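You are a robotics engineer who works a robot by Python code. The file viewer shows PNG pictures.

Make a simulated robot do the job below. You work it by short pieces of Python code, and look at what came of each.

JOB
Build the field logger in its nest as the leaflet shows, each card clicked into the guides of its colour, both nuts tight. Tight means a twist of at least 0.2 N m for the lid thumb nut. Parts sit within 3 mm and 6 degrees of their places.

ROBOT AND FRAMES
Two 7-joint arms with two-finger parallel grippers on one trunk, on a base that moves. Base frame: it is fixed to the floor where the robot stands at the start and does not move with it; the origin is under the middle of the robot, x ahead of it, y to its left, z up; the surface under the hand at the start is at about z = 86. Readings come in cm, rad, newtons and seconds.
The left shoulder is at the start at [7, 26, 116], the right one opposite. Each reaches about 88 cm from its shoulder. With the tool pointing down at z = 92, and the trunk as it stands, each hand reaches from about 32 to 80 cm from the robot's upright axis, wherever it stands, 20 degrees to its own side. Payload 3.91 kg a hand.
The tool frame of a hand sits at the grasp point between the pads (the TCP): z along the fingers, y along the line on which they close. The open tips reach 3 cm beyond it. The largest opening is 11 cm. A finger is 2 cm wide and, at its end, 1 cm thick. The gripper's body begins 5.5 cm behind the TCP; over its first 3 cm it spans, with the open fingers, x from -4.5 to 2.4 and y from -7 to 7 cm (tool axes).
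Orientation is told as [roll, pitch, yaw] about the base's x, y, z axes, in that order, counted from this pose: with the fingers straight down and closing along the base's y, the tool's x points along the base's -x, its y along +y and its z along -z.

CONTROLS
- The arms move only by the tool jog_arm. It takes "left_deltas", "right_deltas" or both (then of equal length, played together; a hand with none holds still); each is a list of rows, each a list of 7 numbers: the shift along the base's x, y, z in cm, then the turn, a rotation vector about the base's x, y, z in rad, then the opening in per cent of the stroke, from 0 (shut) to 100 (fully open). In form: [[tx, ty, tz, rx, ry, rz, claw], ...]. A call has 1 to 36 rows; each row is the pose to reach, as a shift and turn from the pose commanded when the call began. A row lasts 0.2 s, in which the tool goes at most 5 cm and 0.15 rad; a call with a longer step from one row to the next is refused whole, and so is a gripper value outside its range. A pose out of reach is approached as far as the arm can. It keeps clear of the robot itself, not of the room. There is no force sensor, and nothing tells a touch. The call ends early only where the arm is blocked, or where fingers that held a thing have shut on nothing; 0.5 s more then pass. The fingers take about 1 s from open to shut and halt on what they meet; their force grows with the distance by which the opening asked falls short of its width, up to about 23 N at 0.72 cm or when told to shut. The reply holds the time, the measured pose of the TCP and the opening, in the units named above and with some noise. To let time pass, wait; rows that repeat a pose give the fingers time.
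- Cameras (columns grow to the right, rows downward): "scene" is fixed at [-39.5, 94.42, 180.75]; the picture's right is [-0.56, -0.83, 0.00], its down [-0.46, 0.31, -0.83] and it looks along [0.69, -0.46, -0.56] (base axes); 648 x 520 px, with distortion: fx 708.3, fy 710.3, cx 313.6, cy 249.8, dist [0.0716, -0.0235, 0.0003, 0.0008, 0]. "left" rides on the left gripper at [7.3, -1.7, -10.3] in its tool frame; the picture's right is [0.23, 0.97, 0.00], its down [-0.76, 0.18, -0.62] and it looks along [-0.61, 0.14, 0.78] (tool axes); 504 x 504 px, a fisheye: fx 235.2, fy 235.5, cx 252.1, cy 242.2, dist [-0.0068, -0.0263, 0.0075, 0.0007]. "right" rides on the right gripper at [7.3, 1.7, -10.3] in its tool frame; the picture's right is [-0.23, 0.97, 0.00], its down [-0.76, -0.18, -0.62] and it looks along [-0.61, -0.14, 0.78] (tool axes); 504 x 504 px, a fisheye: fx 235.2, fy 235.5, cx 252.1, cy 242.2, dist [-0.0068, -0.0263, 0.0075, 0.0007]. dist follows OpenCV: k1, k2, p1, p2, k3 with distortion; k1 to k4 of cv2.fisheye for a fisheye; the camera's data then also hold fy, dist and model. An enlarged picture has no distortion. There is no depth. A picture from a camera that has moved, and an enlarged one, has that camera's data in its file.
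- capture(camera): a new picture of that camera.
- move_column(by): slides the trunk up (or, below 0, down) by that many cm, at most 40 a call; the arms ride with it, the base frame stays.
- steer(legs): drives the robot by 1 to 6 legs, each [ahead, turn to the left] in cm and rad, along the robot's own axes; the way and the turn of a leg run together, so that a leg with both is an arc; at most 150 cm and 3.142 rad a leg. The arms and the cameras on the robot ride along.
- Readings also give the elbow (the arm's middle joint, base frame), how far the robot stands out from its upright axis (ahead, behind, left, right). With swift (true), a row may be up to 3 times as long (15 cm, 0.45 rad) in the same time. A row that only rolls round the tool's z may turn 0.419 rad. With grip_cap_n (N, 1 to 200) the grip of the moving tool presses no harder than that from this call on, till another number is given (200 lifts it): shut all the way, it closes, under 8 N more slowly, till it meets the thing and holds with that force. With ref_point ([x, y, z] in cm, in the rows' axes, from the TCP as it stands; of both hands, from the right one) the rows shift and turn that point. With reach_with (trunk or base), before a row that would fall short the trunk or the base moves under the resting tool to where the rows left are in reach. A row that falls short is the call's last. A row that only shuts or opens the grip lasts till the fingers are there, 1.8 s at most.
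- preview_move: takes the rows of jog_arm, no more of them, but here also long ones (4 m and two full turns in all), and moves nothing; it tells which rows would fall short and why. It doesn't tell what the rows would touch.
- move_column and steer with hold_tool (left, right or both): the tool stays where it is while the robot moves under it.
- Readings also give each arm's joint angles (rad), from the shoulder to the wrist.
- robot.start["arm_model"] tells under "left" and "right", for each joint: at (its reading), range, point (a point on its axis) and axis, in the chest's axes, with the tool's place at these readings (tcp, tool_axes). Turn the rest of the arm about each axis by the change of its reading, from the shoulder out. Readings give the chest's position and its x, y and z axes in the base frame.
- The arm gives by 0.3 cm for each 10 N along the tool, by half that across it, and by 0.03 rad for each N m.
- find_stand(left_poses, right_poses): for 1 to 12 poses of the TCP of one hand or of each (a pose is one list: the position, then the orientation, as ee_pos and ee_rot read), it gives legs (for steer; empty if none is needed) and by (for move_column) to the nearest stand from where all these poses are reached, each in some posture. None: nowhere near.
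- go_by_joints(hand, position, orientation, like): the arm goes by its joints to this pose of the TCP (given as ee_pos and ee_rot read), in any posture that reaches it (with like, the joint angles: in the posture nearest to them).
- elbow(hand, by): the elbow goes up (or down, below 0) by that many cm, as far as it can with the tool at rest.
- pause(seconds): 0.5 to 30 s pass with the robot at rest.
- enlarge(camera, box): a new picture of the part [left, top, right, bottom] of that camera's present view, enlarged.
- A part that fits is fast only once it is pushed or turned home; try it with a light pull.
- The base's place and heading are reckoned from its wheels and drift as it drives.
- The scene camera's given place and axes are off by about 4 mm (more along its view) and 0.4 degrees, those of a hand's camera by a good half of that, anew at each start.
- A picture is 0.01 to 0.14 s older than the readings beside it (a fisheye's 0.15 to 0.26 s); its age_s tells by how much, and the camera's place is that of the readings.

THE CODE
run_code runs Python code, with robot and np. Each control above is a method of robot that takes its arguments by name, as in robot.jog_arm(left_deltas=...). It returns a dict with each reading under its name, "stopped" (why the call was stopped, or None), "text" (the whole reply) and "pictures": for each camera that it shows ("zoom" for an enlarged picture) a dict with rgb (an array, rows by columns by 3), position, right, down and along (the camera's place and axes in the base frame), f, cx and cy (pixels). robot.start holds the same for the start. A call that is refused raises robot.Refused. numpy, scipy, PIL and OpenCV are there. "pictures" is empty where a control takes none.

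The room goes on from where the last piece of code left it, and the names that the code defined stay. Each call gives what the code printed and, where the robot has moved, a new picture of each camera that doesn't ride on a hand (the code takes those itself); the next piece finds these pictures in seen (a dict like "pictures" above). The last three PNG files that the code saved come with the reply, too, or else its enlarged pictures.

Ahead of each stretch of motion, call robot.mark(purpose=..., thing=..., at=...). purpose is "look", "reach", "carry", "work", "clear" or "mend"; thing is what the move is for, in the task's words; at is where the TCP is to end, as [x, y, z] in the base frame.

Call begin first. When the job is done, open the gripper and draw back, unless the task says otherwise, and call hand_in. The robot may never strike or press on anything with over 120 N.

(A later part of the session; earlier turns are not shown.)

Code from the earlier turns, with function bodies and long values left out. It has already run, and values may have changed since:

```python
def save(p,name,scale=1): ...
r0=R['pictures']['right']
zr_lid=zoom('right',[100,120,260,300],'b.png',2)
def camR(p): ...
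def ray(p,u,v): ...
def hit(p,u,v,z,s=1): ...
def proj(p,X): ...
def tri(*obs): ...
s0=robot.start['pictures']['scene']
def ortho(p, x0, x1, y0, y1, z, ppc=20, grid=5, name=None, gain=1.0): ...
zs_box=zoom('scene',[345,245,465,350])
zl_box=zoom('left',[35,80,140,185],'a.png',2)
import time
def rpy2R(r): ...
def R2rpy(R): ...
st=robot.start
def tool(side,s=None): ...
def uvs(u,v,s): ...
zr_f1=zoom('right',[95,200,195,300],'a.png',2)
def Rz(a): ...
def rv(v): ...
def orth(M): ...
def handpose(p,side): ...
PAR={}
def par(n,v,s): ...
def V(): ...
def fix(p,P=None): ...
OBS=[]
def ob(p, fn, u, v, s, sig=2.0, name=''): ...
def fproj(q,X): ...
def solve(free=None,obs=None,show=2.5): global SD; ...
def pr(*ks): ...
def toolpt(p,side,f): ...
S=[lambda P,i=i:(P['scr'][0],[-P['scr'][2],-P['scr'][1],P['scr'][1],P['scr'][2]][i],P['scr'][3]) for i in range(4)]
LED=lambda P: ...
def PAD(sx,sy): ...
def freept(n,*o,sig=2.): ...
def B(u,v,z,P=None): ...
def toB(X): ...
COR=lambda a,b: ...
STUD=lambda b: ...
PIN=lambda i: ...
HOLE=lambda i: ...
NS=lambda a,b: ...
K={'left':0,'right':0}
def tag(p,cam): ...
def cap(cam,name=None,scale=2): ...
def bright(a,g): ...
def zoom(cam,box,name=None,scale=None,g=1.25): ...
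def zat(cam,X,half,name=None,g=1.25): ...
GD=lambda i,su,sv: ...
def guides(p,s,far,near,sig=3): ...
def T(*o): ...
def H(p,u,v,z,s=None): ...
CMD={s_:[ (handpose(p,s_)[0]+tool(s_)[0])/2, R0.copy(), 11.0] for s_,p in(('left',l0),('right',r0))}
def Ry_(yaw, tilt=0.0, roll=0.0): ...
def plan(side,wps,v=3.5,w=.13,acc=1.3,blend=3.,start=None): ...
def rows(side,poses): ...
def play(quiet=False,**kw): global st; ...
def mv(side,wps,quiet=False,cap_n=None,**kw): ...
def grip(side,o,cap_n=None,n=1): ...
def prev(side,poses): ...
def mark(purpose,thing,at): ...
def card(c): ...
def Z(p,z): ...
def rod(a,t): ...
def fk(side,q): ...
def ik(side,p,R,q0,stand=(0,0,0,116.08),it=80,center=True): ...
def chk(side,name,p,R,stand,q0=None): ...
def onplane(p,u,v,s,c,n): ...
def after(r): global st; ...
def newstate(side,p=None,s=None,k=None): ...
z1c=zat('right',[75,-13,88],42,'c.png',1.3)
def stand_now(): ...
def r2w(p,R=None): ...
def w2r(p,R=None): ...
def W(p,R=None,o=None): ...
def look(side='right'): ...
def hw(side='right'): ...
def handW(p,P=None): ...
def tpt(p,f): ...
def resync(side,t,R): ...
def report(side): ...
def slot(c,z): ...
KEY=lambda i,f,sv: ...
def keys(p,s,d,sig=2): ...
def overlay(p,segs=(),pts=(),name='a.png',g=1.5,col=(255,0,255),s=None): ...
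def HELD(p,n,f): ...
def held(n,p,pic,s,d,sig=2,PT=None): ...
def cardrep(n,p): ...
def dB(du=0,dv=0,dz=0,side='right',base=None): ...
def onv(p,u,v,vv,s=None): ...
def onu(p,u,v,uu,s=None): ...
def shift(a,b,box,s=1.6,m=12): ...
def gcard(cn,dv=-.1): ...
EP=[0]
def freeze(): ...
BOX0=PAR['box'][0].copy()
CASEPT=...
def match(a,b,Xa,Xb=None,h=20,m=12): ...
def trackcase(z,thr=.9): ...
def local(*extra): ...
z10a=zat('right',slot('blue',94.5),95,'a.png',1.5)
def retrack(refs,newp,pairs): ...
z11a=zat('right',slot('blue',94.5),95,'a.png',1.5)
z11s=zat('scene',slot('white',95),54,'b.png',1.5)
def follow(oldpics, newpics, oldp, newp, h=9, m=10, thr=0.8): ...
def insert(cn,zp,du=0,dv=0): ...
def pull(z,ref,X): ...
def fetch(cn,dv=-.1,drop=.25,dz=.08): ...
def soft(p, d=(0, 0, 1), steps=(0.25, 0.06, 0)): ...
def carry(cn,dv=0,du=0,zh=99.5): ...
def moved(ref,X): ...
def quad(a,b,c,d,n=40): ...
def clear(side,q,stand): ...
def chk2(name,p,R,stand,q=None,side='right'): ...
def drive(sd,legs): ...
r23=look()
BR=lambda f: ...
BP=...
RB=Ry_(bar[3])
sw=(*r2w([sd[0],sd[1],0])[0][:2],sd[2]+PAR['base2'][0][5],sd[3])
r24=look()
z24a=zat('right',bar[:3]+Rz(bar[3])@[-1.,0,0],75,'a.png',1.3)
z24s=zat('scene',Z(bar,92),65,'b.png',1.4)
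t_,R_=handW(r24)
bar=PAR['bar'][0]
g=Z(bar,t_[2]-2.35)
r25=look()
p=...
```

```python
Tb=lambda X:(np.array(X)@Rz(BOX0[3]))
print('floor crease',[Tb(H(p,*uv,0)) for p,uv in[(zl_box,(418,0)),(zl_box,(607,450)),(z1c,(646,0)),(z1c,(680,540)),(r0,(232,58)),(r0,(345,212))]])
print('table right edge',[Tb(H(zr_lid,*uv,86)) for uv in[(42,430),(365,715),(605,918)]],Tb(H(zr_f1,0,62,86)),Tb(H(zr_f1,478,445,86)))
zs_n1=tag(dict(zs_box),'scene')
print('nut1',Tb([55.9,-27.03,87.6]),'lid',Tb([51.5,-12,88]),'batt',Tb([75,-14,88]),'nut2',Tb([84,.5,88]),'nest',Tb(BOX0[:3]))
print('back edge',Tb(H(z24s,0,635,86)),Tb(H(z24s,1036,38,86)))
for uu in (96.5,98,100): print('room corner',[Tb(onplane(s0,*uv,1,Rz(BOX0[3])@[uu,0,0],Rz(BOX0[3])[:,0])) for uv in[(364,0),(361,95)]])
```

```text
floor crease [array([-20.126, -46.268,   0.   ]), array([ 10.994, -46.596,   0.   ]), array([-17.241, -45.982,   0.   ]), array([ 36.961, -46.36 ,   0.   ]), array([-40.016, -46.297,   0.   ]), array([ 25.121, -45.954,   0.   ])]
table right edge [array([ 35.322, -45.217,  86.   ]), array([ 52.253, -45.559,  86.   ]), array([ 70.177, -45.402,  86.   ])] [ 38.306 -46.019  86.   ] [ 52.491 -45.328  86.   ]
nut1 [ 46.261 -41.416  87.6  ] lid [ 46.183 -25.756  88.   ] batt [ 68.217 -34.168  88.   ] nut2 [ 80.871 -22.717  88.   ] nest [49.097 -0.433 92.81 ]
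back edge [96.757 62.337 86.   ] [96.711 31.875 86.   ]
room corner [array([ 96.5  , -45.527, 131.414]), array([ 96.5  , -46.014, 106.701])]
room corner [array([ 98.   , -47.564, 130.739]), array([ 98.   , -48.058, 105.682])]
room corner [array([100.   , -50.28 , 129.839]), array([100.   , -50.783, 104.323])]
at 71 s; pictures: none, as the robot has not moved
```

```python
RT=Rz(BOX0[3]); FT=lambda U,Vv,z:RT@np.array([U,Vv,z],float)
def spheres(side,q,stand):
    t,R,pts,axs=fk(side,q); c=np.array([stand[0],stand[1],stand[3]]);Rb=Rz(stand[2]); pts=pts@Rb.T+c;t=Rb@t+c;R=Rb@R
    return [(pts[1],7),(pts[3],6.5),(pts[4],6),(pts[5],6)]+[(pts[1]+(pts[3]-pts[1])*s,5) for s in np.linspace(0,1,10)]+[(pts[3]+(pts[4]-pts[3])*s,4.3) for s in np.linspace(0,1,8)]+[(t+R@[8,1.7,-11],3),(t+R@[-2,0,-8],2.6)]+[(t+R@[0,y,z],3) for y in(-4.3,0,4.3) for z in(-7.5,-10)]
def wallc(q,stand): return min(Tb(p)[1]-r+46.2 for p,r in spheres('right',q,stand))
SC=fix(s0)['position']
def occl(stand,X,ql=None):
    c=np.array([stand[0],stand[1],stand[3]]);Rb=Rz(stand[2]);L=X+(SC-X)*np.linspace(0,1,150)[:,None];Lr=(L-c)@Rb
    def box(lo,hi): return np.linalg.norm(np.maximum(0,np.maximum(np.array(lo)-Lr,Lr-np.array(hi))),axis=1).min()
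    d=min(box([-4,-17,-18.5],[13.6,17,8.5]),box([-2,-10,20],[16,10,42]),box([1,-4,8],[9,4,22]))
    return min(d,min(np.linalg.norm(L-p,axis=1).min()-r for p,r in spheres('left',st['left_joint angles'] if ql is None else ql,stand)))
def tiltR(yaw,ang,axis): return rv(np.array(axis)*ang)@Ry_(yaw)
Uax=RT[:,0]
tasks=[('bar',B(3.3,2.2,2),Ry_(-1.29)),('p3',Z(PAR['p3'][0],94),Ry_(-1.29)),('holes hi',Z(B(-3.6,-6.9,0),101),Ry_(-1.29)),('studR',B(0,-9.6,6),Ry_(-1.29)),('nut2',[84,.5,89.3],Ry_(-1.29)),('batt',[75,-14,94],Ry_(-1.29)),('lid hi',[51.5,-12,100],Ry_(-1.29)),('lid',[51.5,-12,91],Ry_(-1.29)),('nut1',FT(46.3,-40.7,89.3),tiltR(-1.29,-.3,Uax))]
print(tiltR(-1.29,-.3,Uax)[:,2]@RT)
t0=time.time()
for d in(34,28,22,16):
  for h in(.3,.45,.6,.75):
    for zt in(138,130):
        sd=drive(sw[:3]+(zt,),[[-d,0]]);sd=(sd[0],sd[1],h,zt);q=np.array([1.7,.6,-2.1,2.1,-1.1,-.1,-1.1]);out=[]
        for n,p,R in tasks:
            q,e,m,el=ik('right',p,R,q,sd,40);out.append((e,m,wallc(q,sd)))
        out=np.array(out)
        print(d,h,zt,'fail',[tasks[i][0] for i in np.where(out[:,0]>.1)[0]],'wall',out[5:,2].round(),'view',[round(occl(sd,X)) for X in(B(0,9.6,1),B(0,0,0),B(0,-9.6,1),B(-3.6,-8,0))])
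print(time.time()-t0)
```

```text
[-0.    -0.296 -0.955]
34 0.3 138 fail ['p3', 'nut2'] wall [ 6. -5. -4. -7.] view [-4, -4, -3, -4]
34 0.3 130 fail ['p3', 'nut2', 'batt', 'lid hi', 'lid', 'nut1'] wall [11. 21. 15. 21.] view [0, 1, 2, 1]
34 0.45 138 fail ['p3', 'nut2', 'batt', 'lid hi', 'lid', 'nut1'] wall [ 22.  22. -18.  22.] view [-1, 0, 1, 0]
34 0.45 130 fail ['p3', 'nut2'] wall [ 2. -7. -6. -9.] view [5, 6, 7, 5]
34 0.6 138 fail ['nut2'] wall [ 3. -6. -5. -7.] view [5, 5, 7, 5]
34 0.6 130 fail ['nut2'] wall [ 0. -7. -6. -9.] view [11, 11, 12, 10]
34 0.75 138 fail [] wall [ 2. -6. -4. -5.] view [10, 12, 12, 11]
34 0.75 130 fail ['holes hi'] wall [-0. -7. -6. -8.] view [16, 17, 17, 16]
28 0.3 138 fail ['p3', 'nut2', 'batt', 'lid hi', 'lid', 'nut1'] wall [ 7. 26. 26. 26.] view [-3, -4, -3, -4]
28 0.3 130 fail ['p3', 'nut2'] wall [ 6. -4. -4. -6.] view [0, 1, 3, 1]
28 0.45 138 fail ['nut2'] wall [ 6. -4. -3. -5.] view [-1, 0, 1, -1]
28 0.45 130 fail ['nut2'] wall [ 5. -5. -4. -6.] view [5, 5, 6, 5]
28 0.6 138 fail ['nut2', 'batt', 'lid hi', 'lid', 'nut1'] wall [30. 30. 30. 19.] view [5, 5, 6, 4]
28 0.6 130 fail ['holes hi', 'lid hi'] wall [ 3. -5. -4. -6.] view [10, 10, 11, 9]
28 0.75 138 fail ['holes hi'] wall [ 5. -3. -1. -1.] view [11, 11, 11, 10]
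28 0.75 130 fail ['holes hi', 'studR'] wall [ 3. -4. -2. -3.] view [16, 15, 14, 12]
22 0.3 138 fail ['nut2', 'batt', 'lid hi', 'lid', 'nut1'] wall [ 7. 32. 32. 32.] view [-4, -4, -3, -4]
22 0.3 130 fail ['nut2'] wall [ 6. -2. -1. -3.] view [1, 1, 1, 0]
22 0.45 138 fail ['nut2'] wall [ 6. -2.  0. -1.] view [-1, -1, 0, -1]
22 0.45 130 fail ['nut2'] wall [ 6. -2. -1. -2.] view [4, 5, 5, 3]
22 0.6 138 fail ['nut2', 'batt', 'lid hi', 'lid', 'nut1'] wall [35. 33. 35.  5.] view [4, 4, 4, 3]
22 0.6 130 fail ['holes hi'] wall [ 6. -1. -1. -1.] view [9, 8, 7, 5]
22 0.75 138 fail ['holes hi'] wall [6. 1. 3. 3.] view [10, 9, 9, 7]
22 0.75 130 fail ['holes hi', 'studR'] wall [6. 2. 2. 3.] view [14, 12, 9, 8]
16 0.3 138 fail ['nut2'] wall [6. 2. 4. 3.] view [-4, -4, -5, -6]
16 0.3 130 fail ['nut2'] wall [6. 2. 2. 2.] view [0, 0, 0, 0]
16 0.45 138 fail ['nut2'] wall [6. 2. 4. 3.] view [-1, -1, -2, -3]
16 0.45 130 fail ['holes hi', 'nut2'] wall [6. 2. 3. 2.] view [3, 3, 0, 0]
16 0.6 138 fail ['nut2', 'batt', 'lid hi', 'lid', 'nut1'] wall [41. 41. 41. 41.] view [3, 2, 2, 0]
16 0.6 130 fail ['holes hi'] wall [6. 4. 4. 3.] view [7, 5, 2, 1]
16 0.75 138 fail ['holes hi'] wall [6. 6. 8. 3.] view [7, 6, 4, 3]
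16 0.75 130 fail ['holes hi', 'studR', 'batt'] wall [6. 7. 7. 3.] view [10, 7, 5, 3]
5.256200551986694
at 71 s; pictures: none, as the robot has not moved
```

```python
sd=stand_now(); RF=lambda p:Rz(sd[2])@np.array([p[0],p[1],0.])+[sd[0],sd[1],p[2]]
pL=plan('left',[(RF([24,46,88]),None,None),(RF([16,42,74]),None,None)],v=2.0,blend=6)
prev('left',pL)
q=np.array(st['left_joint angles'])
for p,R,o in pL[::2]+[pL[-1]]:
    q,e,m,el=ik('left',p,R,q,sd,20,False);print(q.round(2),round(e,2),((el-[sd[0],sd[1],0])@Rz(sd[2])).round())
qL=q
pR=plan('right',[W(Z(bar,95.5),RB,0),W([57,79,103],Ry_(-.45)),W([37,80,122.5],Ry_(-.5))],blend=[2.5,8],v=3.5,acc=.9)
prev('right',pR);print(len(pL),len(pR))
for d in(18,16,14):
  for h in(.45,.55,.62,.7):
    s2=drive(sw,[[-d,0]]);s2=(s2[0],s2[1],h,138);print(d,h,Tb(Rz(h)@[7,-26,0]+[s2[0],s2[1],0])[:2],[round(occl(s2,X,qL)) for X in(B(0,9.6,1),B(0,0,0),B(0,-9.6,1),B(-3.6,-8,0),FT(68,-34,88),FT(46,-26,88),FT(46,-41,87),FT(81,-23,87))])
```

```text
left hand would fall short: row 4, 5, 6, 7, 8, 9, 10, 11, 12, 13, 14, 15, 16, 17 (row 4: joint 1 at its end (1 is at the shoulder); short by 1.5 cm and 0.0 rad; another posture of the arm reaches the last pose; with reach_with the robot looks for a place from which the rows are in reach)
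[-1.02  1.91  0.23  2.33 -0.81 -0.37  2.38] 0.0 [ 20.  61. 142.]
[-1.15  1.97  0.18  2.26 -0.61 -0.43  2.31] 1.21 [ 22.  61. 141.]
[-1.15  2.11  0.04  2.2  -0.31 -0.47  2.27] 9.84 [ 26.  58. 143.]
[-1.15  2.15  0.01  2.17 -0.16 -0.51  2.23] 18.76 [ 27.  58. 144.]
[-1.15  2.16  0.    2.17 -0.04 -0.57  2.18] 27.15 [ 28.  57. 144.]
[-1.15  2.16 -0.    2.18  0.08 -0.65  2.11] 35.25 [ 27.  57. 144.]
[-1.15  2.14 -0.    2.21  0.22 -0.73  1.99] 43.47 [ 27.  58. 143.]
[-1.15  2.08 -0.    2.27  0.43 -0.81  1.78] 52.63 [ 25.  59. 143.]
[-1.15  1.97  0.01  2.35  0.68 -0.85  1.46] 61.56 [ 22.  61. 141.]
[-1.15  1.96  0.01  2.35  0.71 -0.85  1.42] 61.99 [ 21.  61. 141.]
every row is in reach
17 18
18 0.45 [19.903 -1.979] [-1, -1, -1, -3, 3, -3, 0, 7]
18 0.55 [22.287 -0.729] [1, 2, 1, 0, 5, -1, 0, 9]
18 0.62 [23.875  0.285] [3, 4, 3, 2, 6, 0, 0, 11]
18 0.7 [25.598  1.577] [6, 6, 5, 4, 7, 0, 0, 13]
16 0.45 [20.597 -0.103] [-2, -1, -2, -3, 2, -2, 0, 7]
16 0.55 [22.98   1.147] [1, 1, 0, -1, 4, -1, 0, 9]
16 0.62 [24.568  2.161] [3, 3, 2, 1, 4, 0, 0, 10]
16 0.7 [26.291  3.453] [5, 5, 4, 2, 6, 0, 0, 12]
14 0.45 [21.29   1.773] [-2, -2, -2, -3, 1, -1, 0, 6]
14 0.55 [23.673  3.023] [1, 0, 0, -2, 2, -1, 0, 8]
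14 0.62 [25.261  4.037] [3, 2, 1, 0, 3, 0, 0, 10]
14 0.7 [26.985  5.329] [5, 4, 2, 1, 4, 0, 0, 11]
at 71 s; pictures: scene
```

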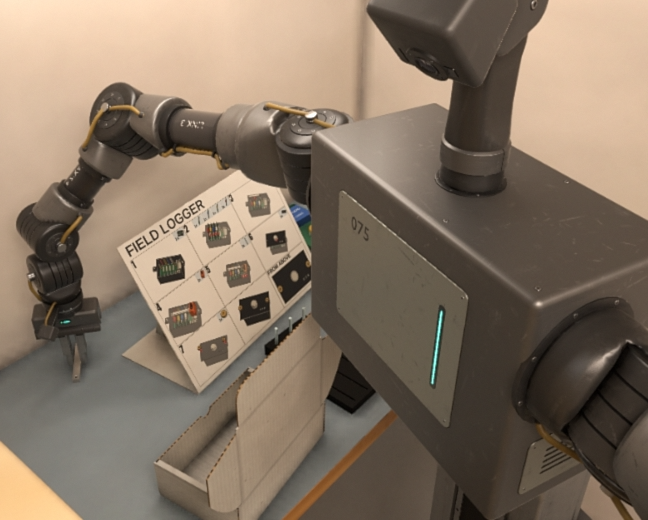

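```python
qT,e,m,el=ik('left',RF([16,40,76]),CMD['left'][1],[-.6,.45,0.1,1.7,-.3,-1.1,1.7],sd);print(qT,e,m,(el-[sd[0],sd[1],0])@Rz(sd[2]))
q0=np.array(st['left_joint angles'])
for s_ in np.linspace(0,1,7):
    t,R,pts,_=fk('left',q0+(qT-q0)*s_);print((t+[0,0,138]).round(),R2rpy(R).round(2),pts[3].round())
for via in ([19,50,95],[16,48,96],[20,54,96]):
    pL=plan('left',[(RF(via),None,None),(RF([14,45,84]),None,None),(RF([14,40,76]),None,None)],v=2.2,blend=5)
    print(via,len(pL));prev('left',pL)
```

```text
[-0.5    0.806 -0.292  1.839 -0.801 -0.858  1.377] 3.3577303640518395e-14 0.6517223240310089 [ -3.287  52.673 113.023]
[ 27.  45. 101.] [0. 0. 0.] [19. 62.  5.]
[26. 49. 98.] [ 0.02 -0.07  0.05] [13. 63.  1.]
[25. 51. 95.] [ 0.05 -0.11  0.09] [ 8. 64. -3.]
[22. 52. 90.] [ 0.06 -0.12  0.1 ] [ 4. 63. -8.]
[20. 50. 86.] [ 0.06 -0.09  0.1 ] [  0.  61. -14.]
[18. 46. 81.] [ 0.04 -0.05  0.06] [ -2.  57. -20.]
[16. 40. 76.] [-0.    0.   -0.01] [ -3.  53. -25.]
[19, 50, 95] 17
every row is in reach
[16, 48, 96] 17
every row is in reach
[20, 54, 96] 18
every row is in reach
at 71 s; pictures: scene
```

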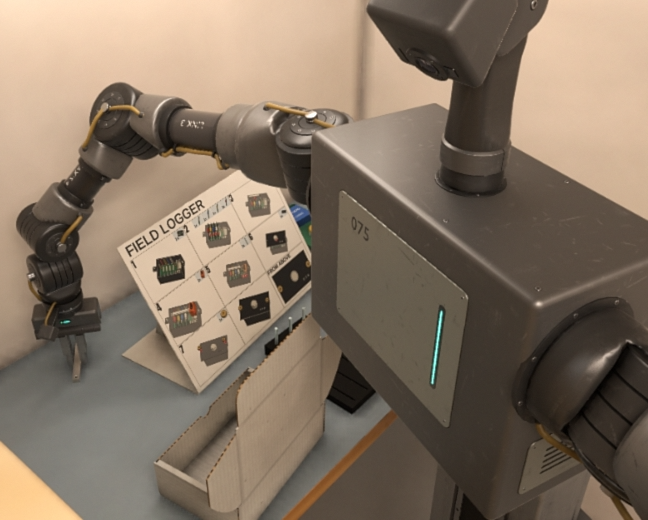

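```python
pL=plan('left',[(RF([19,50,95]),None,None),(RF([14,45,84]),None,None),(RF([13,39,72]),None,None)],v=2.4,blend=5)
prev('left',pL)
mark('carry','retaining bar',B(3.28,2.24,1.5))
play(right=pR,left=pL)
print(st['stands out'])
r26=look(); t_,R_=handW(r26); z26a=zat('right',t_+R_@[1,0,2.3],85,'a.png',1.3); z26s=zat('scene',t_+[0,0,1],62,'b.png',1.4)
```

```text
every row is in reach
left t=74.6 pos [-33.78  58.12  72.11] box [-66.431  65.031 -20.689] err [-0.003 -0.213  0.11 ] rerr [0.001, -0.0001, -0.0] open 11.0 q [-0.6, 0.66, -0.227, 1.735, -0.586, -0.852, 1.061] elb [-45.29, 38.61, 111.41] chest 137.89
right t=74.6 pos [ 37.53  79.8  122.48] box [ 8.083 66.873 29.675] err [-0.361 -0.276 -0.015] rerr [-0.0016, 0.0004, 0.0091] open 1.12 q [2.257, 0.799, -2.098, 2.325, -1.248, 0.33, -1.272] elb [57.67, 67.84, 154.75] chest 137.89
[47.2, 28.4, 56.4, 59.1]
at 75 s; pictures: scene, a.png, b.png
```

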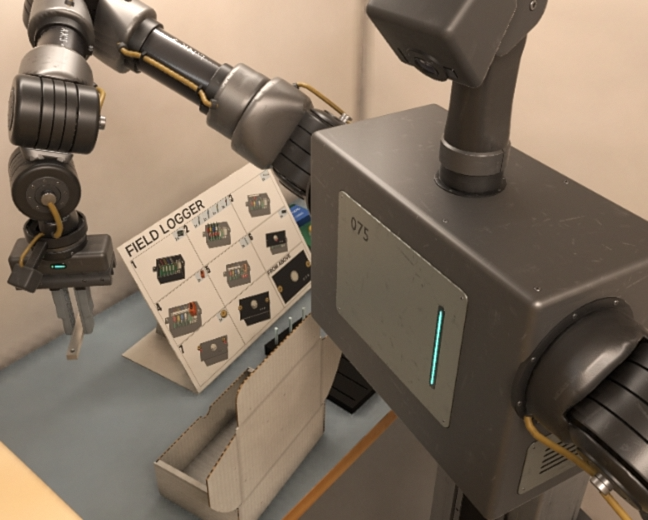

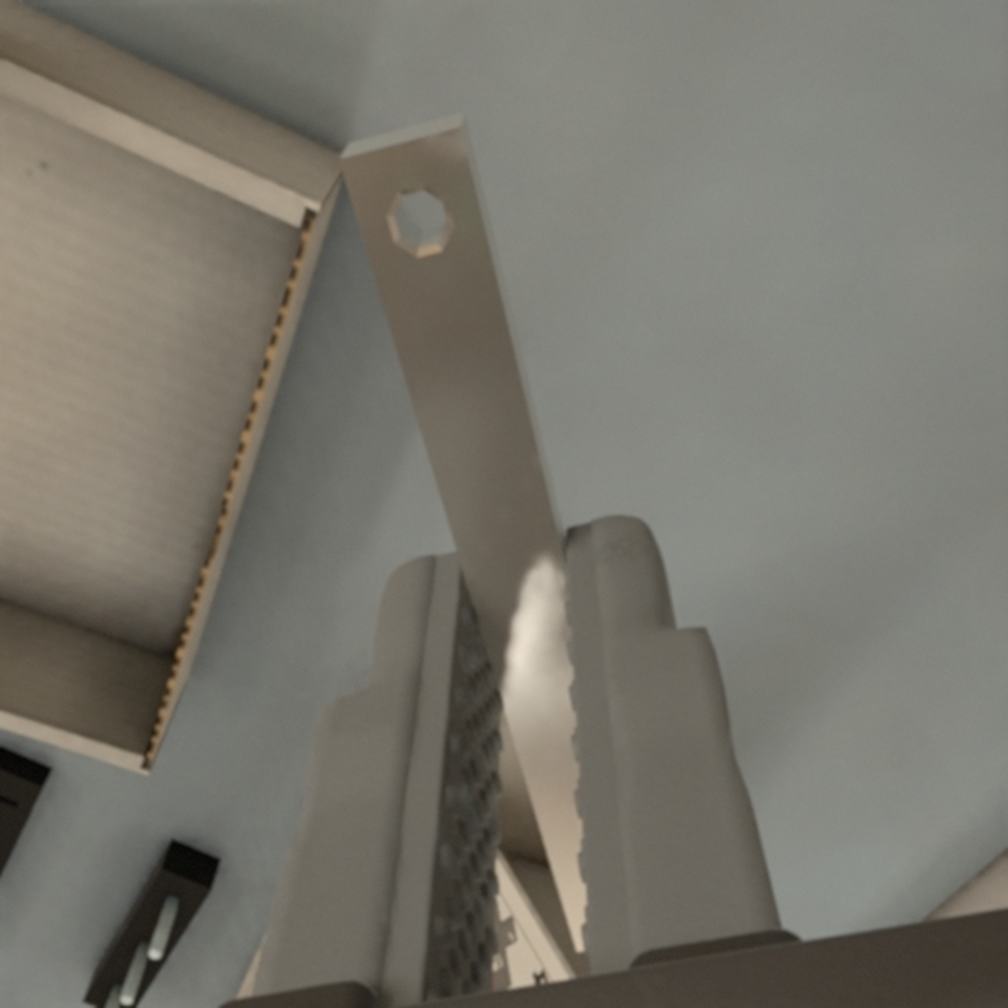

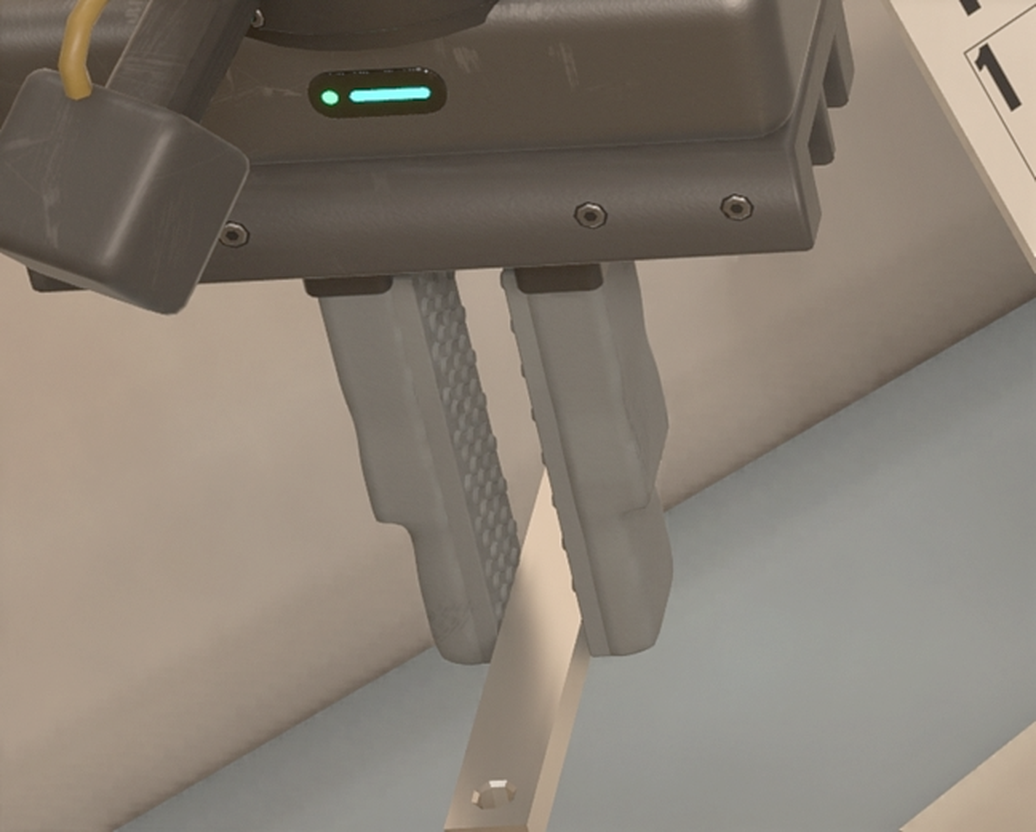

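```python
after(robot.steer(legs=[[-17.5,-.2],[0,-.62]]))
BASE=3; par('base3',PAR['base2'][0],np.array([1.5,1.5,.05,.001,.001,.03]))
r27=look(); save(r27,'a.png',2); t_,R_=handW(r27)
z27s=zat('scene',t_+[0,0,2],60,'b.png',1.4); z27a=zat('right',B(0,0,-1),50,'c.png',1.4)
```

```text
clock: 78.0
left_ee_pos: [-13.53, 63.11, 72.05]
left_ee_rot: [-0.001, 0.0, 0.666]
left_opening: 11.0
left_joint angles: [-0.602, 0.66, -0.227, 1.737, -0.588, -0.852, 1.063]
left_elbow: [-35.47, 58.24, 110.98]
right_ee_pos: [50.9, 25.91, 122.45]
right_ee_rot: [0.002, 0.002, -1.33]
right_opening: 1.12
right_joint angles: [2.257, 0.803, -2.096, 2.33, -1.248, 0.328, -1.26]
right_elbow: [55.77, 3.21, 154.55]
trunk travel left (down, up): [-89.0, 5.0]
robot x, y, heading: [0.68, 24.7, 0.667]
stands out: [47.2, 28.4, 56.5, 59.1]
chest position: [0.62, 24.88, 137.94]
chest axes: [[0.7857, 0.6186, -0.0002], [-0.6186, 0.7857, -0.0006], [-0.0002, 0.0006, 1.0]]
at 78 s; pictures: scene, a.png, b.png, c.png
```

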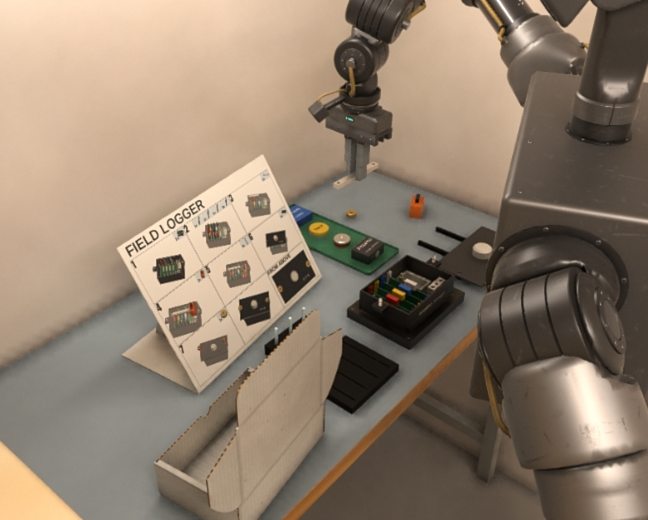

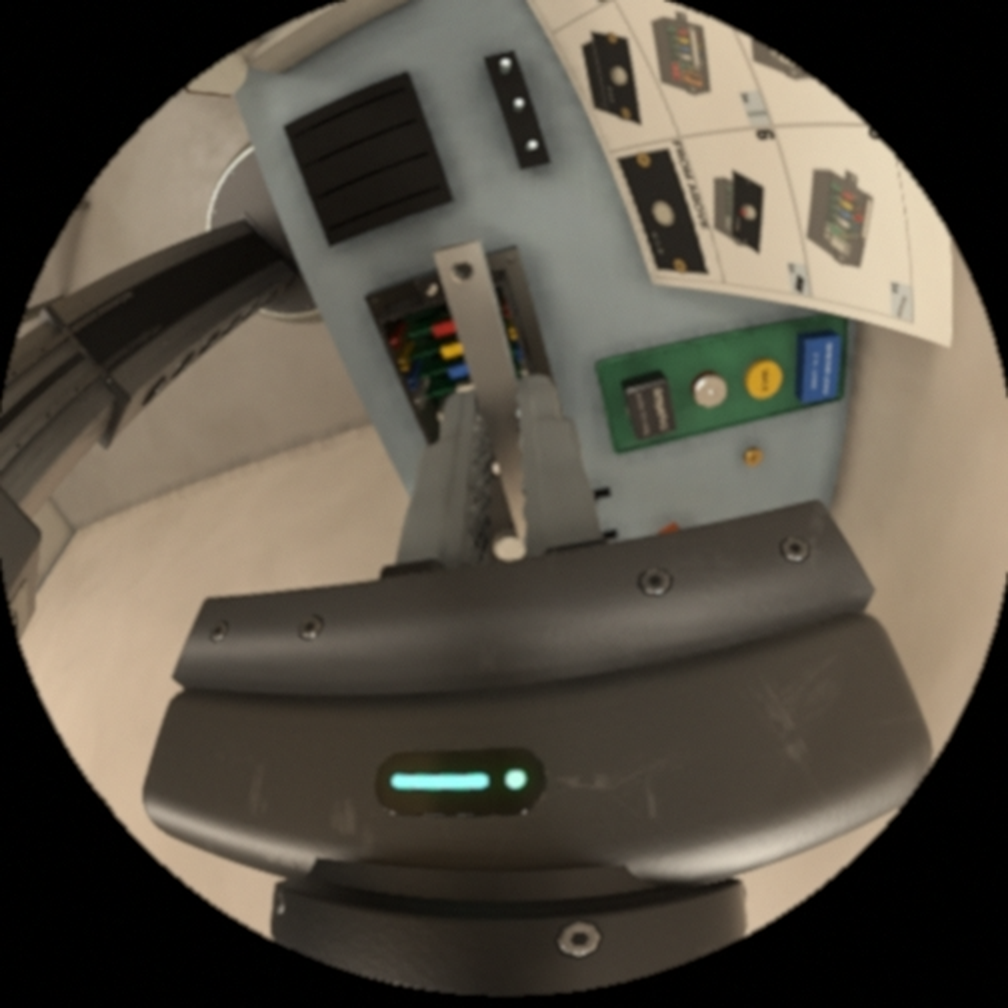

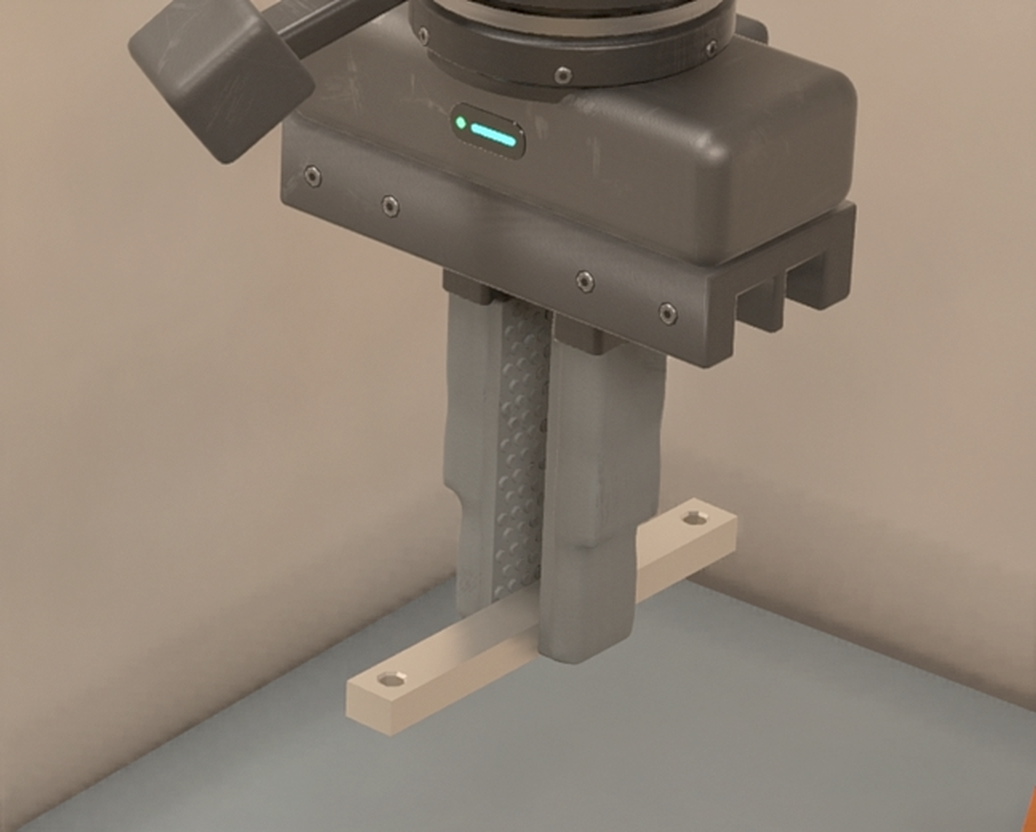

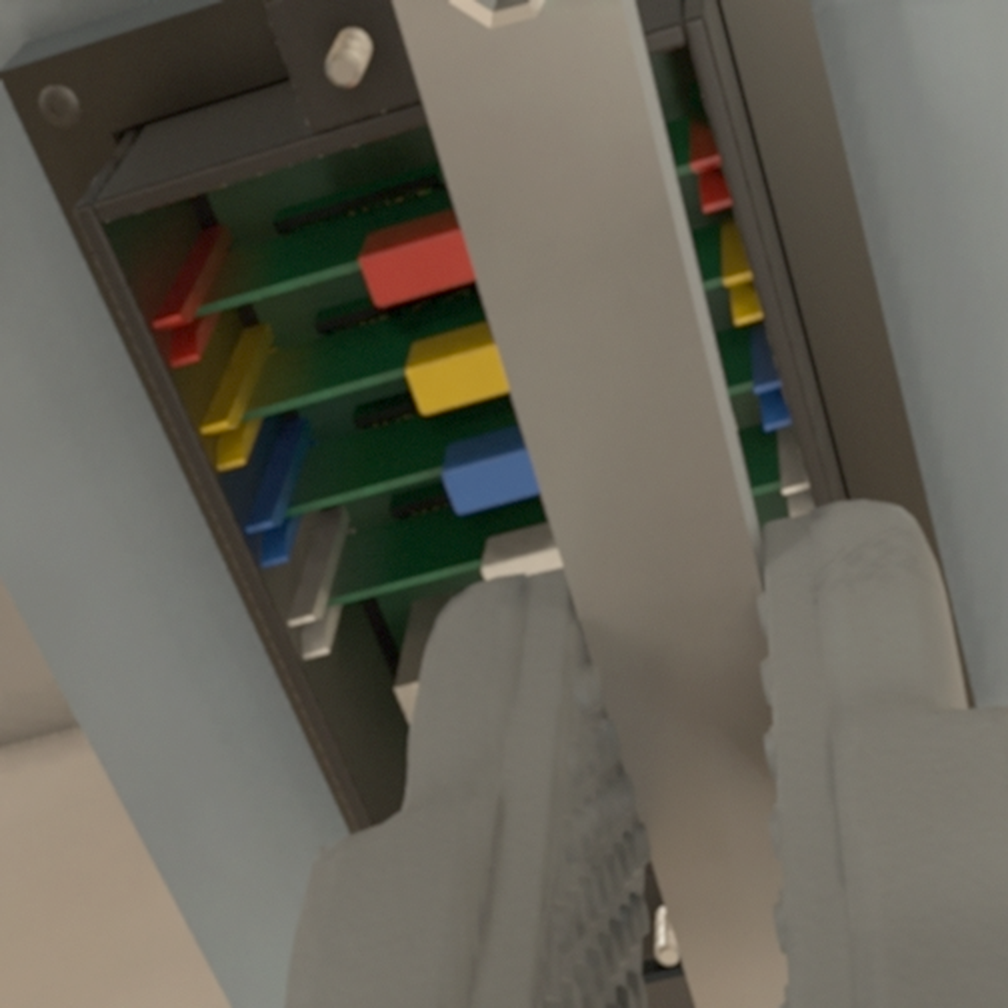

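```python
z27p=zat('right',PAR['p2'][0],42,'a.png',1.4); z27n=zat('right',[84,.5,87.5],42,'b.png',1.3); z27t=zoom('scene',[335,180,435,260],'c.png')
```

```text
at 78 s; pictures: a.png, b.png, c.png
```

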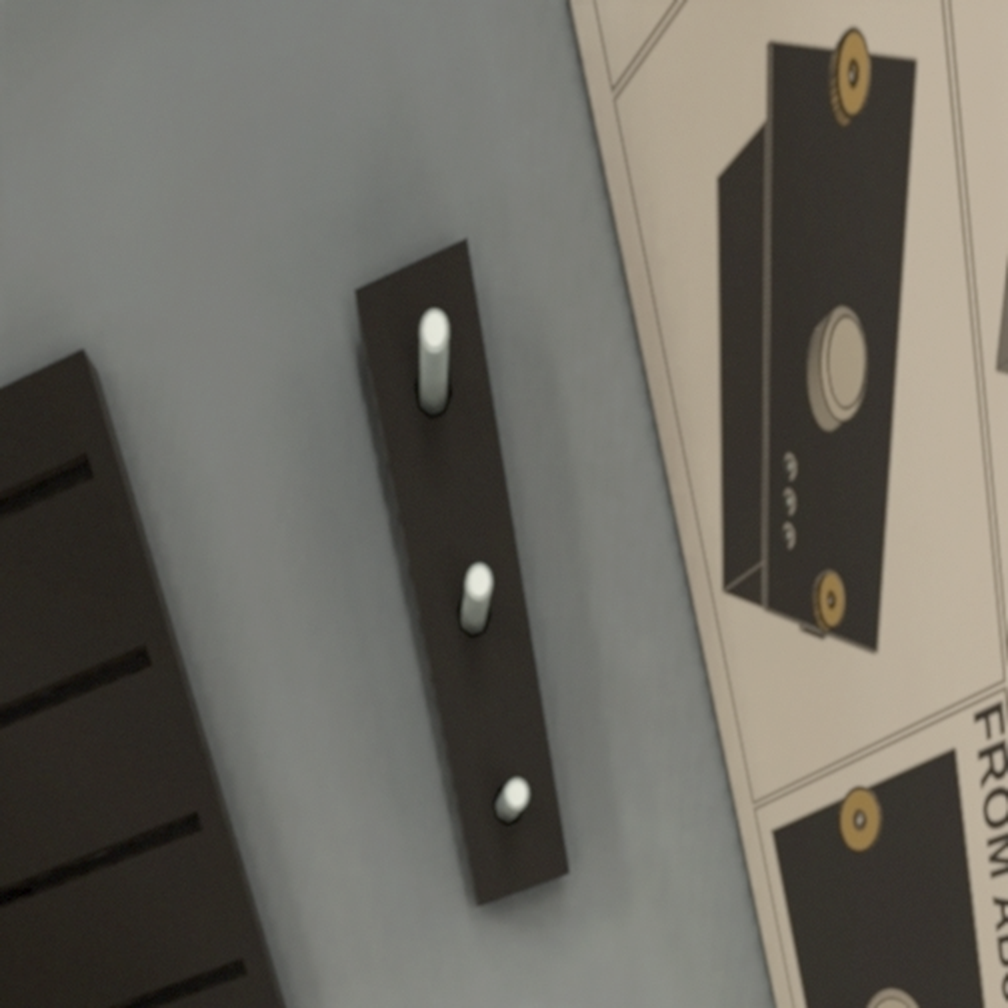

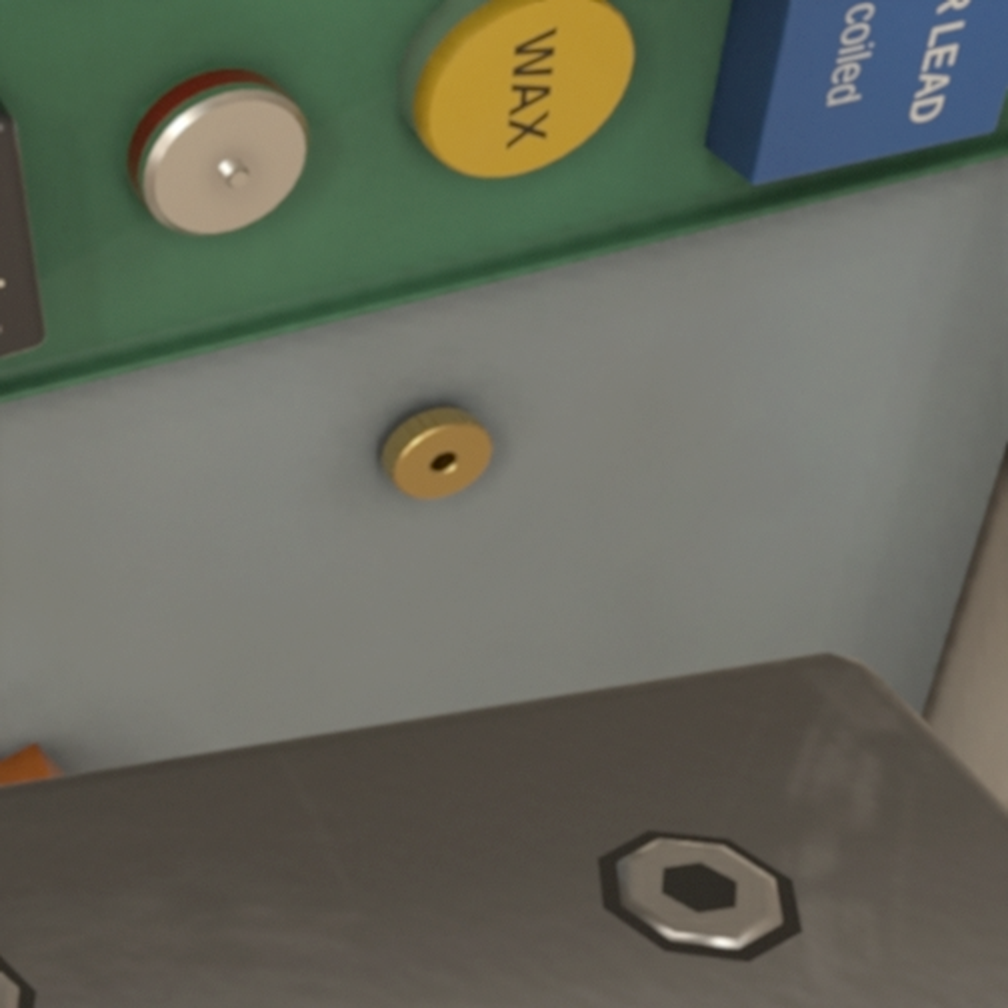

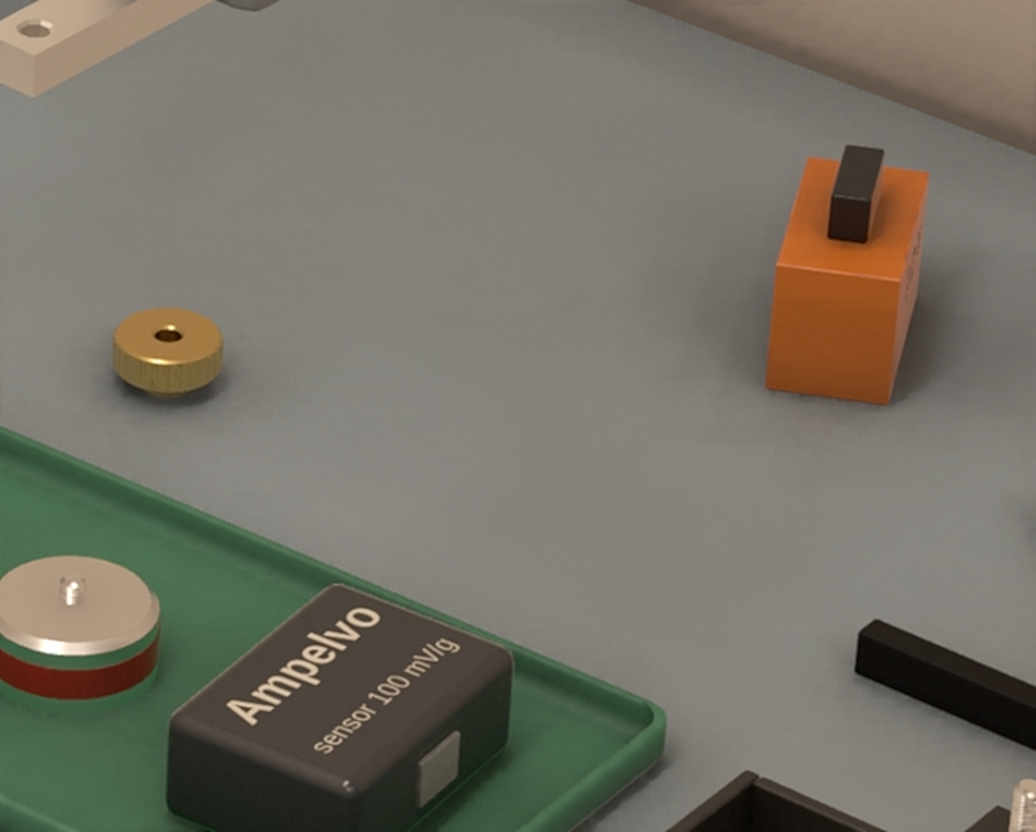

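```python
for i,o in enumerate(OBS):
    if o[0] is z11a or o[0] is z11s or o[0] is z10a: OBS[i]=o[:3]+(o[3]*30,o[4])
for f,uv in [(S[0],(668,314)),(S[1],(584,281)),(S[2],(390,205)),(S[3],(312,175)),(LED,(460.5,122.5))]: ob(z27s,tpt(r27,f),*uv,1.6,2,'tool')
for n,uv in dict(p3=(434,326),p2=(479,579),p1=(518,791)).items(): ob(z27p,n,*uv,2)
ob(z27a,STUD(1),342,73,2);ob(z27a,STUD(-1),668,958,2,3)
freept('nut2',(z27n,443,464,2),(z27t,168,333,1.6))
HB={k:(lambda f:(lambda P:np.array(f(P['bdim']))*[-1,1,-1]))(f) for k,f in {**BP,'FRb':lambda d:(d[0],-d[1],-d[2])}.items()}
t_,R_=handW(r25);print('bar in tool at grip',R_.T@(PAR['bar'][0][:3]-t_))
par('hbar',[0,0,2.3,0,0,0],np.array([.15,.03,.1,.02,.02,.01]))
held('hbar',r27,z27s,1.6,dict(NL=(347,681),NR=(392,702),NLb=(346,715),NRb=(390,736),FL=(695,498),FR=(738,515),FRb=(736,549),hN=(391,679),hF=(695,517)),PT=HB)
held('hbar',r26,z26a,2,dict(NR=(340,160),NL=(464,126),NLb=(464,113),FR=(579,953),hN=(421,222)),PT=HB)
t0=time.time();solve();print(time.time()-t0);pr('base3','hbar','bdim','nut2','box','box_1','pins','holes','stud','pad','scene_t','scene_r','right_t','right_r','p1','p2','p3')
```

```text
bar in tool at grip [-0.142 -0.054  2.3  ]
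rms 0.5232437880805983
37.002886056900024
base3 [-0.4671, -0.7635, 0.0042, -0.0005, -0.0003, -0.0076] +- [0.0869, 0.0791, 0.0492, 0.0008, 0.0009, 0.002]
hbar [-0.0704, 0.0087, 2.2855, 0.005, -0.0005, 0.0007] +- [0.0263, 0.0135, 0.0408, 0.0144, 0.0032, 0.0024]
bdim [5.5441, 0.6048, 0.7952, 4.8389] +- [0.0124, 0.006, 0.0218, 0.0125]
nut2 [83.4901, 0.9113, 87.3176] +- [0.2726, 0.2161, 0.2386]
box [47.3619, 13.1172, 92.8104, 0.2807] +- [0.0585, 0.0485, 0.003, 0.0039]
box_1 [47.2969, 13.1626, 92.8428, 0.2799] +- [0.037, 0.0359, 0.0438, 0.0012]
pins [3.2923, 7.0777, -2.597, -0.6888] +- [0.0162, 0.0198, 0.028, 0.0412]
holes [-3.5853, -5.4569, 1.485, -1.6044] +- [0.0139, 0.0186, 0.0144, 0.0379]
stud [9.6701, 1.6008] +- [0.0131, 0.0357]
pad [0.9678, 5.5518, 2.9096] +- [0.0097, 0.0182, 0.047]
scene_t [0.0406, 0.1297, 1.4005] +- [0.125, 0.0788, 0.0629]
scene_r [-0.0032, -0.0033, -0.0039] +- [0.0005, 0.0009, 0.0007]
right_t [-0.0435, -0.0704, 0.134] +- [0.0146, 0.029, 0.0344]
right_r [-0.0003, 0.0011, 0.0036] +- [0.0008, 0.0009, 0.0009]
p1 [52.9716, 34.9946, 92.1464] +- [0.0546, 0.0411, 0.0638]
p2 [51.8522, 38.8253, 92.1456] +- [0.0527, 0.0389, 0.056]
p3 [50.7509, 42.6552, 92.1463] +- [0.0532, 0.0389, 0.0586]
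at 78 s; pictures: none, as the robot has not moved
```

```python
freeze()
CPB={n:(X-BOX0[:3])@Rz(BOX0[3]) for n,X in CASEPT.items()}
BOX0=PAR['box_1'][0].copy(); CASEPT={n:BOX0[:3]+Rz(BOX0[3])@x for n,x in CPB.items()}
PAR['box'][0][2]=PAR['box'][1][2]=BOX0[2]
zz=zat('scene',slot('white',95),54);trackcase(zz);solve(free={'box'},obs=OBS[EP[-1]:]);pr('box');freeze()
YB=PAR['box'][0][3]; RC=Ry_(YB-np.pi/2); pn=PAR['pins'][0]
hb=PAR['hbar'][0]
tgt=B(pn[0],(pn[1]+pn[2])/2,pn[3]+.45+.8)-RC@hb[:3]
print(toB(tgt),tgt)
p=soft(plan('right',[W(tgt+[0,0,6],RC,0),W(tgt,RC)],blend=3.5,v=3.5,acc=.8))
prev('right',p)
mark('carry','retaining bar',tgt-[0,0,1.4])
play(right=p)
r28=look(); z28a=zat('right',B(3,3.5,-.5),90,'a.png',1.5); z28s=zat('scene',B(2,2,2.5),44,'b.png',1.5)
```

```text
case points ['studL', 'studR', 'gRed', 'gYel', 'holes', 'cFL', 'txt']
rms 0.7151052524565381
box [47.3454, 13.231, 92.8425, 0.2803] +- [0.0073, 0.007, 0.003, 0.0008]
[3.284 2.311 2.847] [49.862 16.36  95.689]
every row is in reach
right t=81.2 pos [50.45 17.22 95.81] box [3.45  2.338 2.971] err [0.151 0.073 0.124] rerr [0.002, -0.0017, 0.0049] open 1.12 q [1.487, 1.005, -2.171, 2.18, -1.016, -0.405, -1.695] elb [58.68, -1.56, 134.43] chest 137.97
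at 81 s; pictures: scene, a.png, b.png
```

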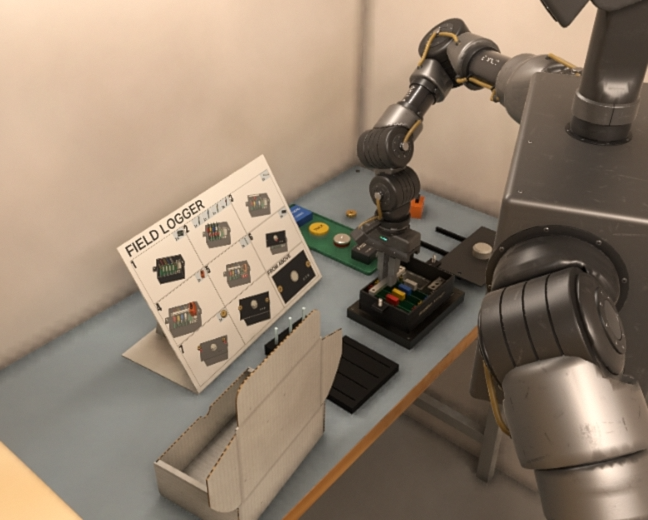

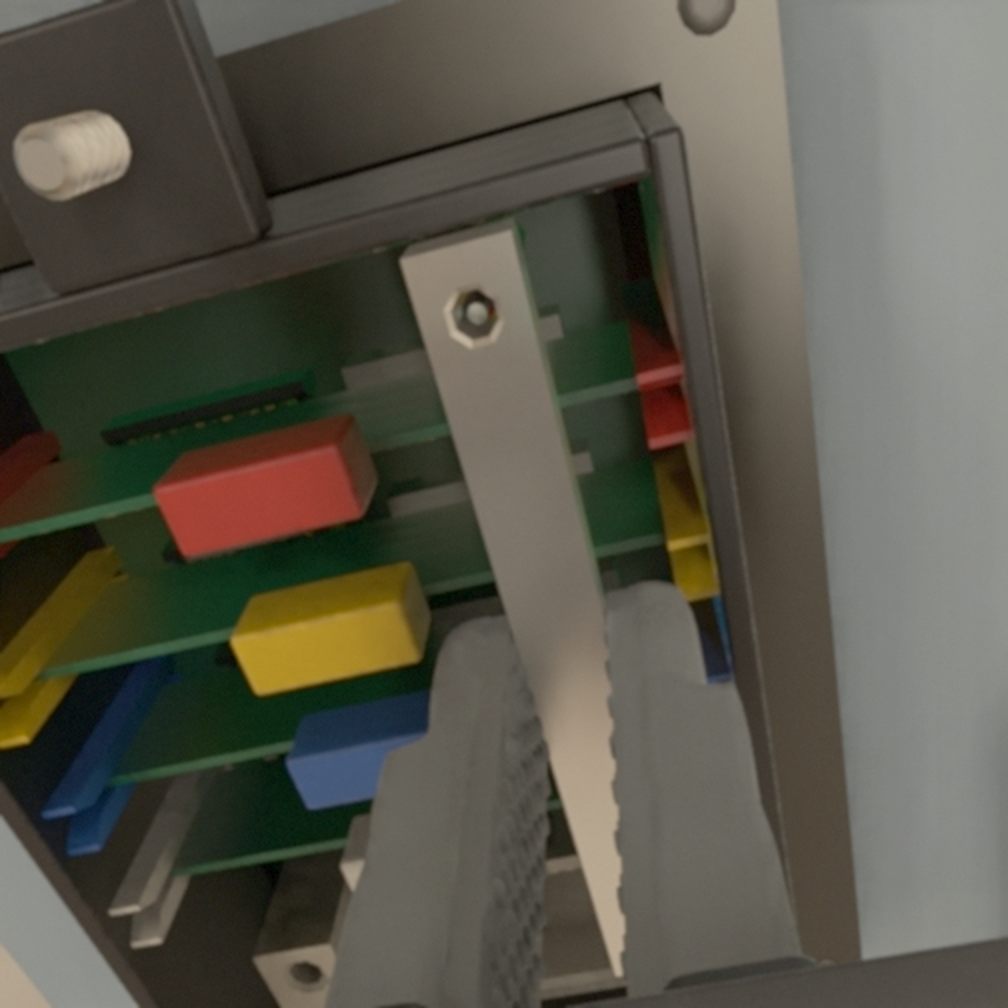

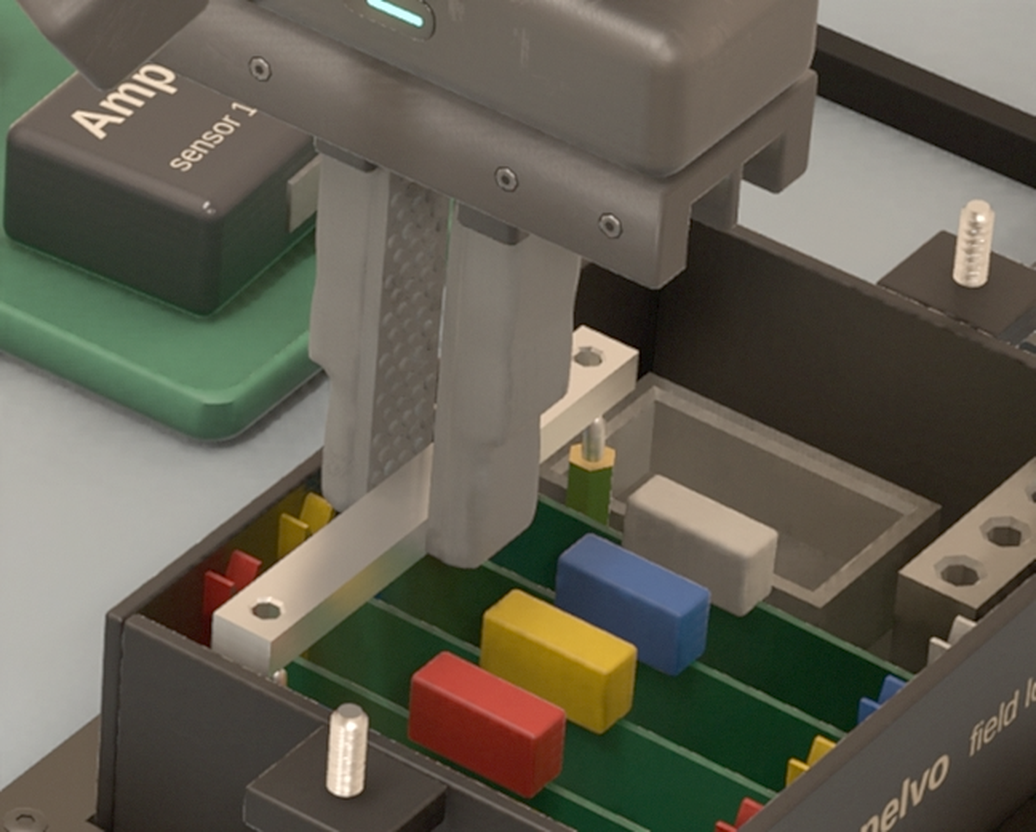

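```python
for f,uv in [(S[0],(609,225)),(S[1],(506,178)),(S[2],(259,68))]: ob(z28s,tpt(r28,f),*uv,1.6,2,'tool')
for f,uv in [(STUD(1),(350,712)),(STUD(-1),(978,207)),(PIN(1),(596,422)),(HOLE(0),(960,572)),(HOLE(1),(1004,532))]: ob(z28s,f,*uv,1.6)
held('hbar',r28,z28s,1.6,dict(NL=(212,616),NR=(270,645),NRb=(267,677),FL=(583,324),FR=(639,351),hN=(268,608),hF=(588,355)),PT=HB)
held('hbar',r28,z28a,2,dict(NR=(400,260),NL=(513,230),hN=(474,318)),PT=HB)
for f,uv in [(STUD(1),(42,161)),(PIN(0),(477,313)),(HOLE(0),(306,971))]: ob(z28a,f,*uv,2)
guides(z28a,2,[(638,376),(650,447),(669,549),(686,603),None,(707,684)],[None,None,(22,692),(24,744),(84,808),(104,849),(141,911),(162,942)],3)
keys(z28a,2,{0:[(341,368),None,(559,313),None],1:[(388,500),None,(591,455),None]},3)
local('hbar');pr('hbar')
def barrep(p):
    P=V()
    for k in('hN','hF'): print(k,toB(HELD(p,'hbar',HB[k])(P)))
    t_,R_=handW(p);print('hand',toB(t_),t_[2],R2rpy(R_),'cmd',toB(r2w(CMD['right'][0])[0]),'pins',PAR['pins'][0])
barrep(r28)
```

```text
rms 2.1760251952631235
  big scene None  [-0.306 -3.358]
  big right 33 g1_5 [-0.642 14.578]
  big right 33 g-1_2 [-7.828  1.031]
  big right 33 g-1_4 [-3.087  0.596]
case moved [ 0.05   0.047 -0.001] 0.0041
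hbar [-0.0655, -0.0083, 2.2775, -0.0055, -0.0028, 0.0019] +- [0.0125, 0.0142, 0.0288, 0.0171, 0.0034, 0.0025]
hN [3.416 7.311 0.692]
hF [ 3.407 -2.367  0.709]
hand [3.415 2.535 2.978] 95.8199269850544 [ 0.002  0.001 -1.286] cmd [3.307 2.304 2.847] pins [ 3.292  7.078 -2.597 -0.689]
at 81 s; pictures: none, as the robot has not moved
```

```python
def prune(thr=3.):
    P=V();keep=[]
    for o in OBS[EP[-1]:]:
        e=np.abs(fproj(fix(o[0],P),o[1](P))-o[2]).max()/o[3]
        if e<thr: keep.append(o)
    print('dropped',len(OBS)-EP[-1]-len(keep)); OBS[EP[-1]:]=keep
prune(2.8);trackcase(zat('scene',slot('white',95),54));local('hbar');barrep(r28)
P=V();pts=[STUD(1)(P),STUD(-1)(P),PIN(0)(P),PIN(1)(P),HOLE(0)(P),HOLE(1)(P)]+[HELD(r28,'hbar',f)(P) for f in HB.values()]+[GD(i,su,sv)(P) for i in range(4) for su in(1,-1) for sv in(1,-1)]
overlay(z28a,[],pts,'a.png');overlay(z28s,[],pts,'b.png');
```

```text
dropped 4
case points ['studL', 'holes', 'cFL', 'txt']
rms 0.8433263003285905
case moved [ 0.064  0.048 -0.001] 0.001
hN [3.402 7.306 0.668]
hF [ 3.413 -2.372  0.695]
hand [3.419 2.533 2.946] 95.7885365834357 [ 0.002  0.001 -1.286] cmd [3.286 2.313 2.847] pins [ 3.292  7.078 -2.597 -0.689]
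at 81 s; pictures: a.png, b.png
```

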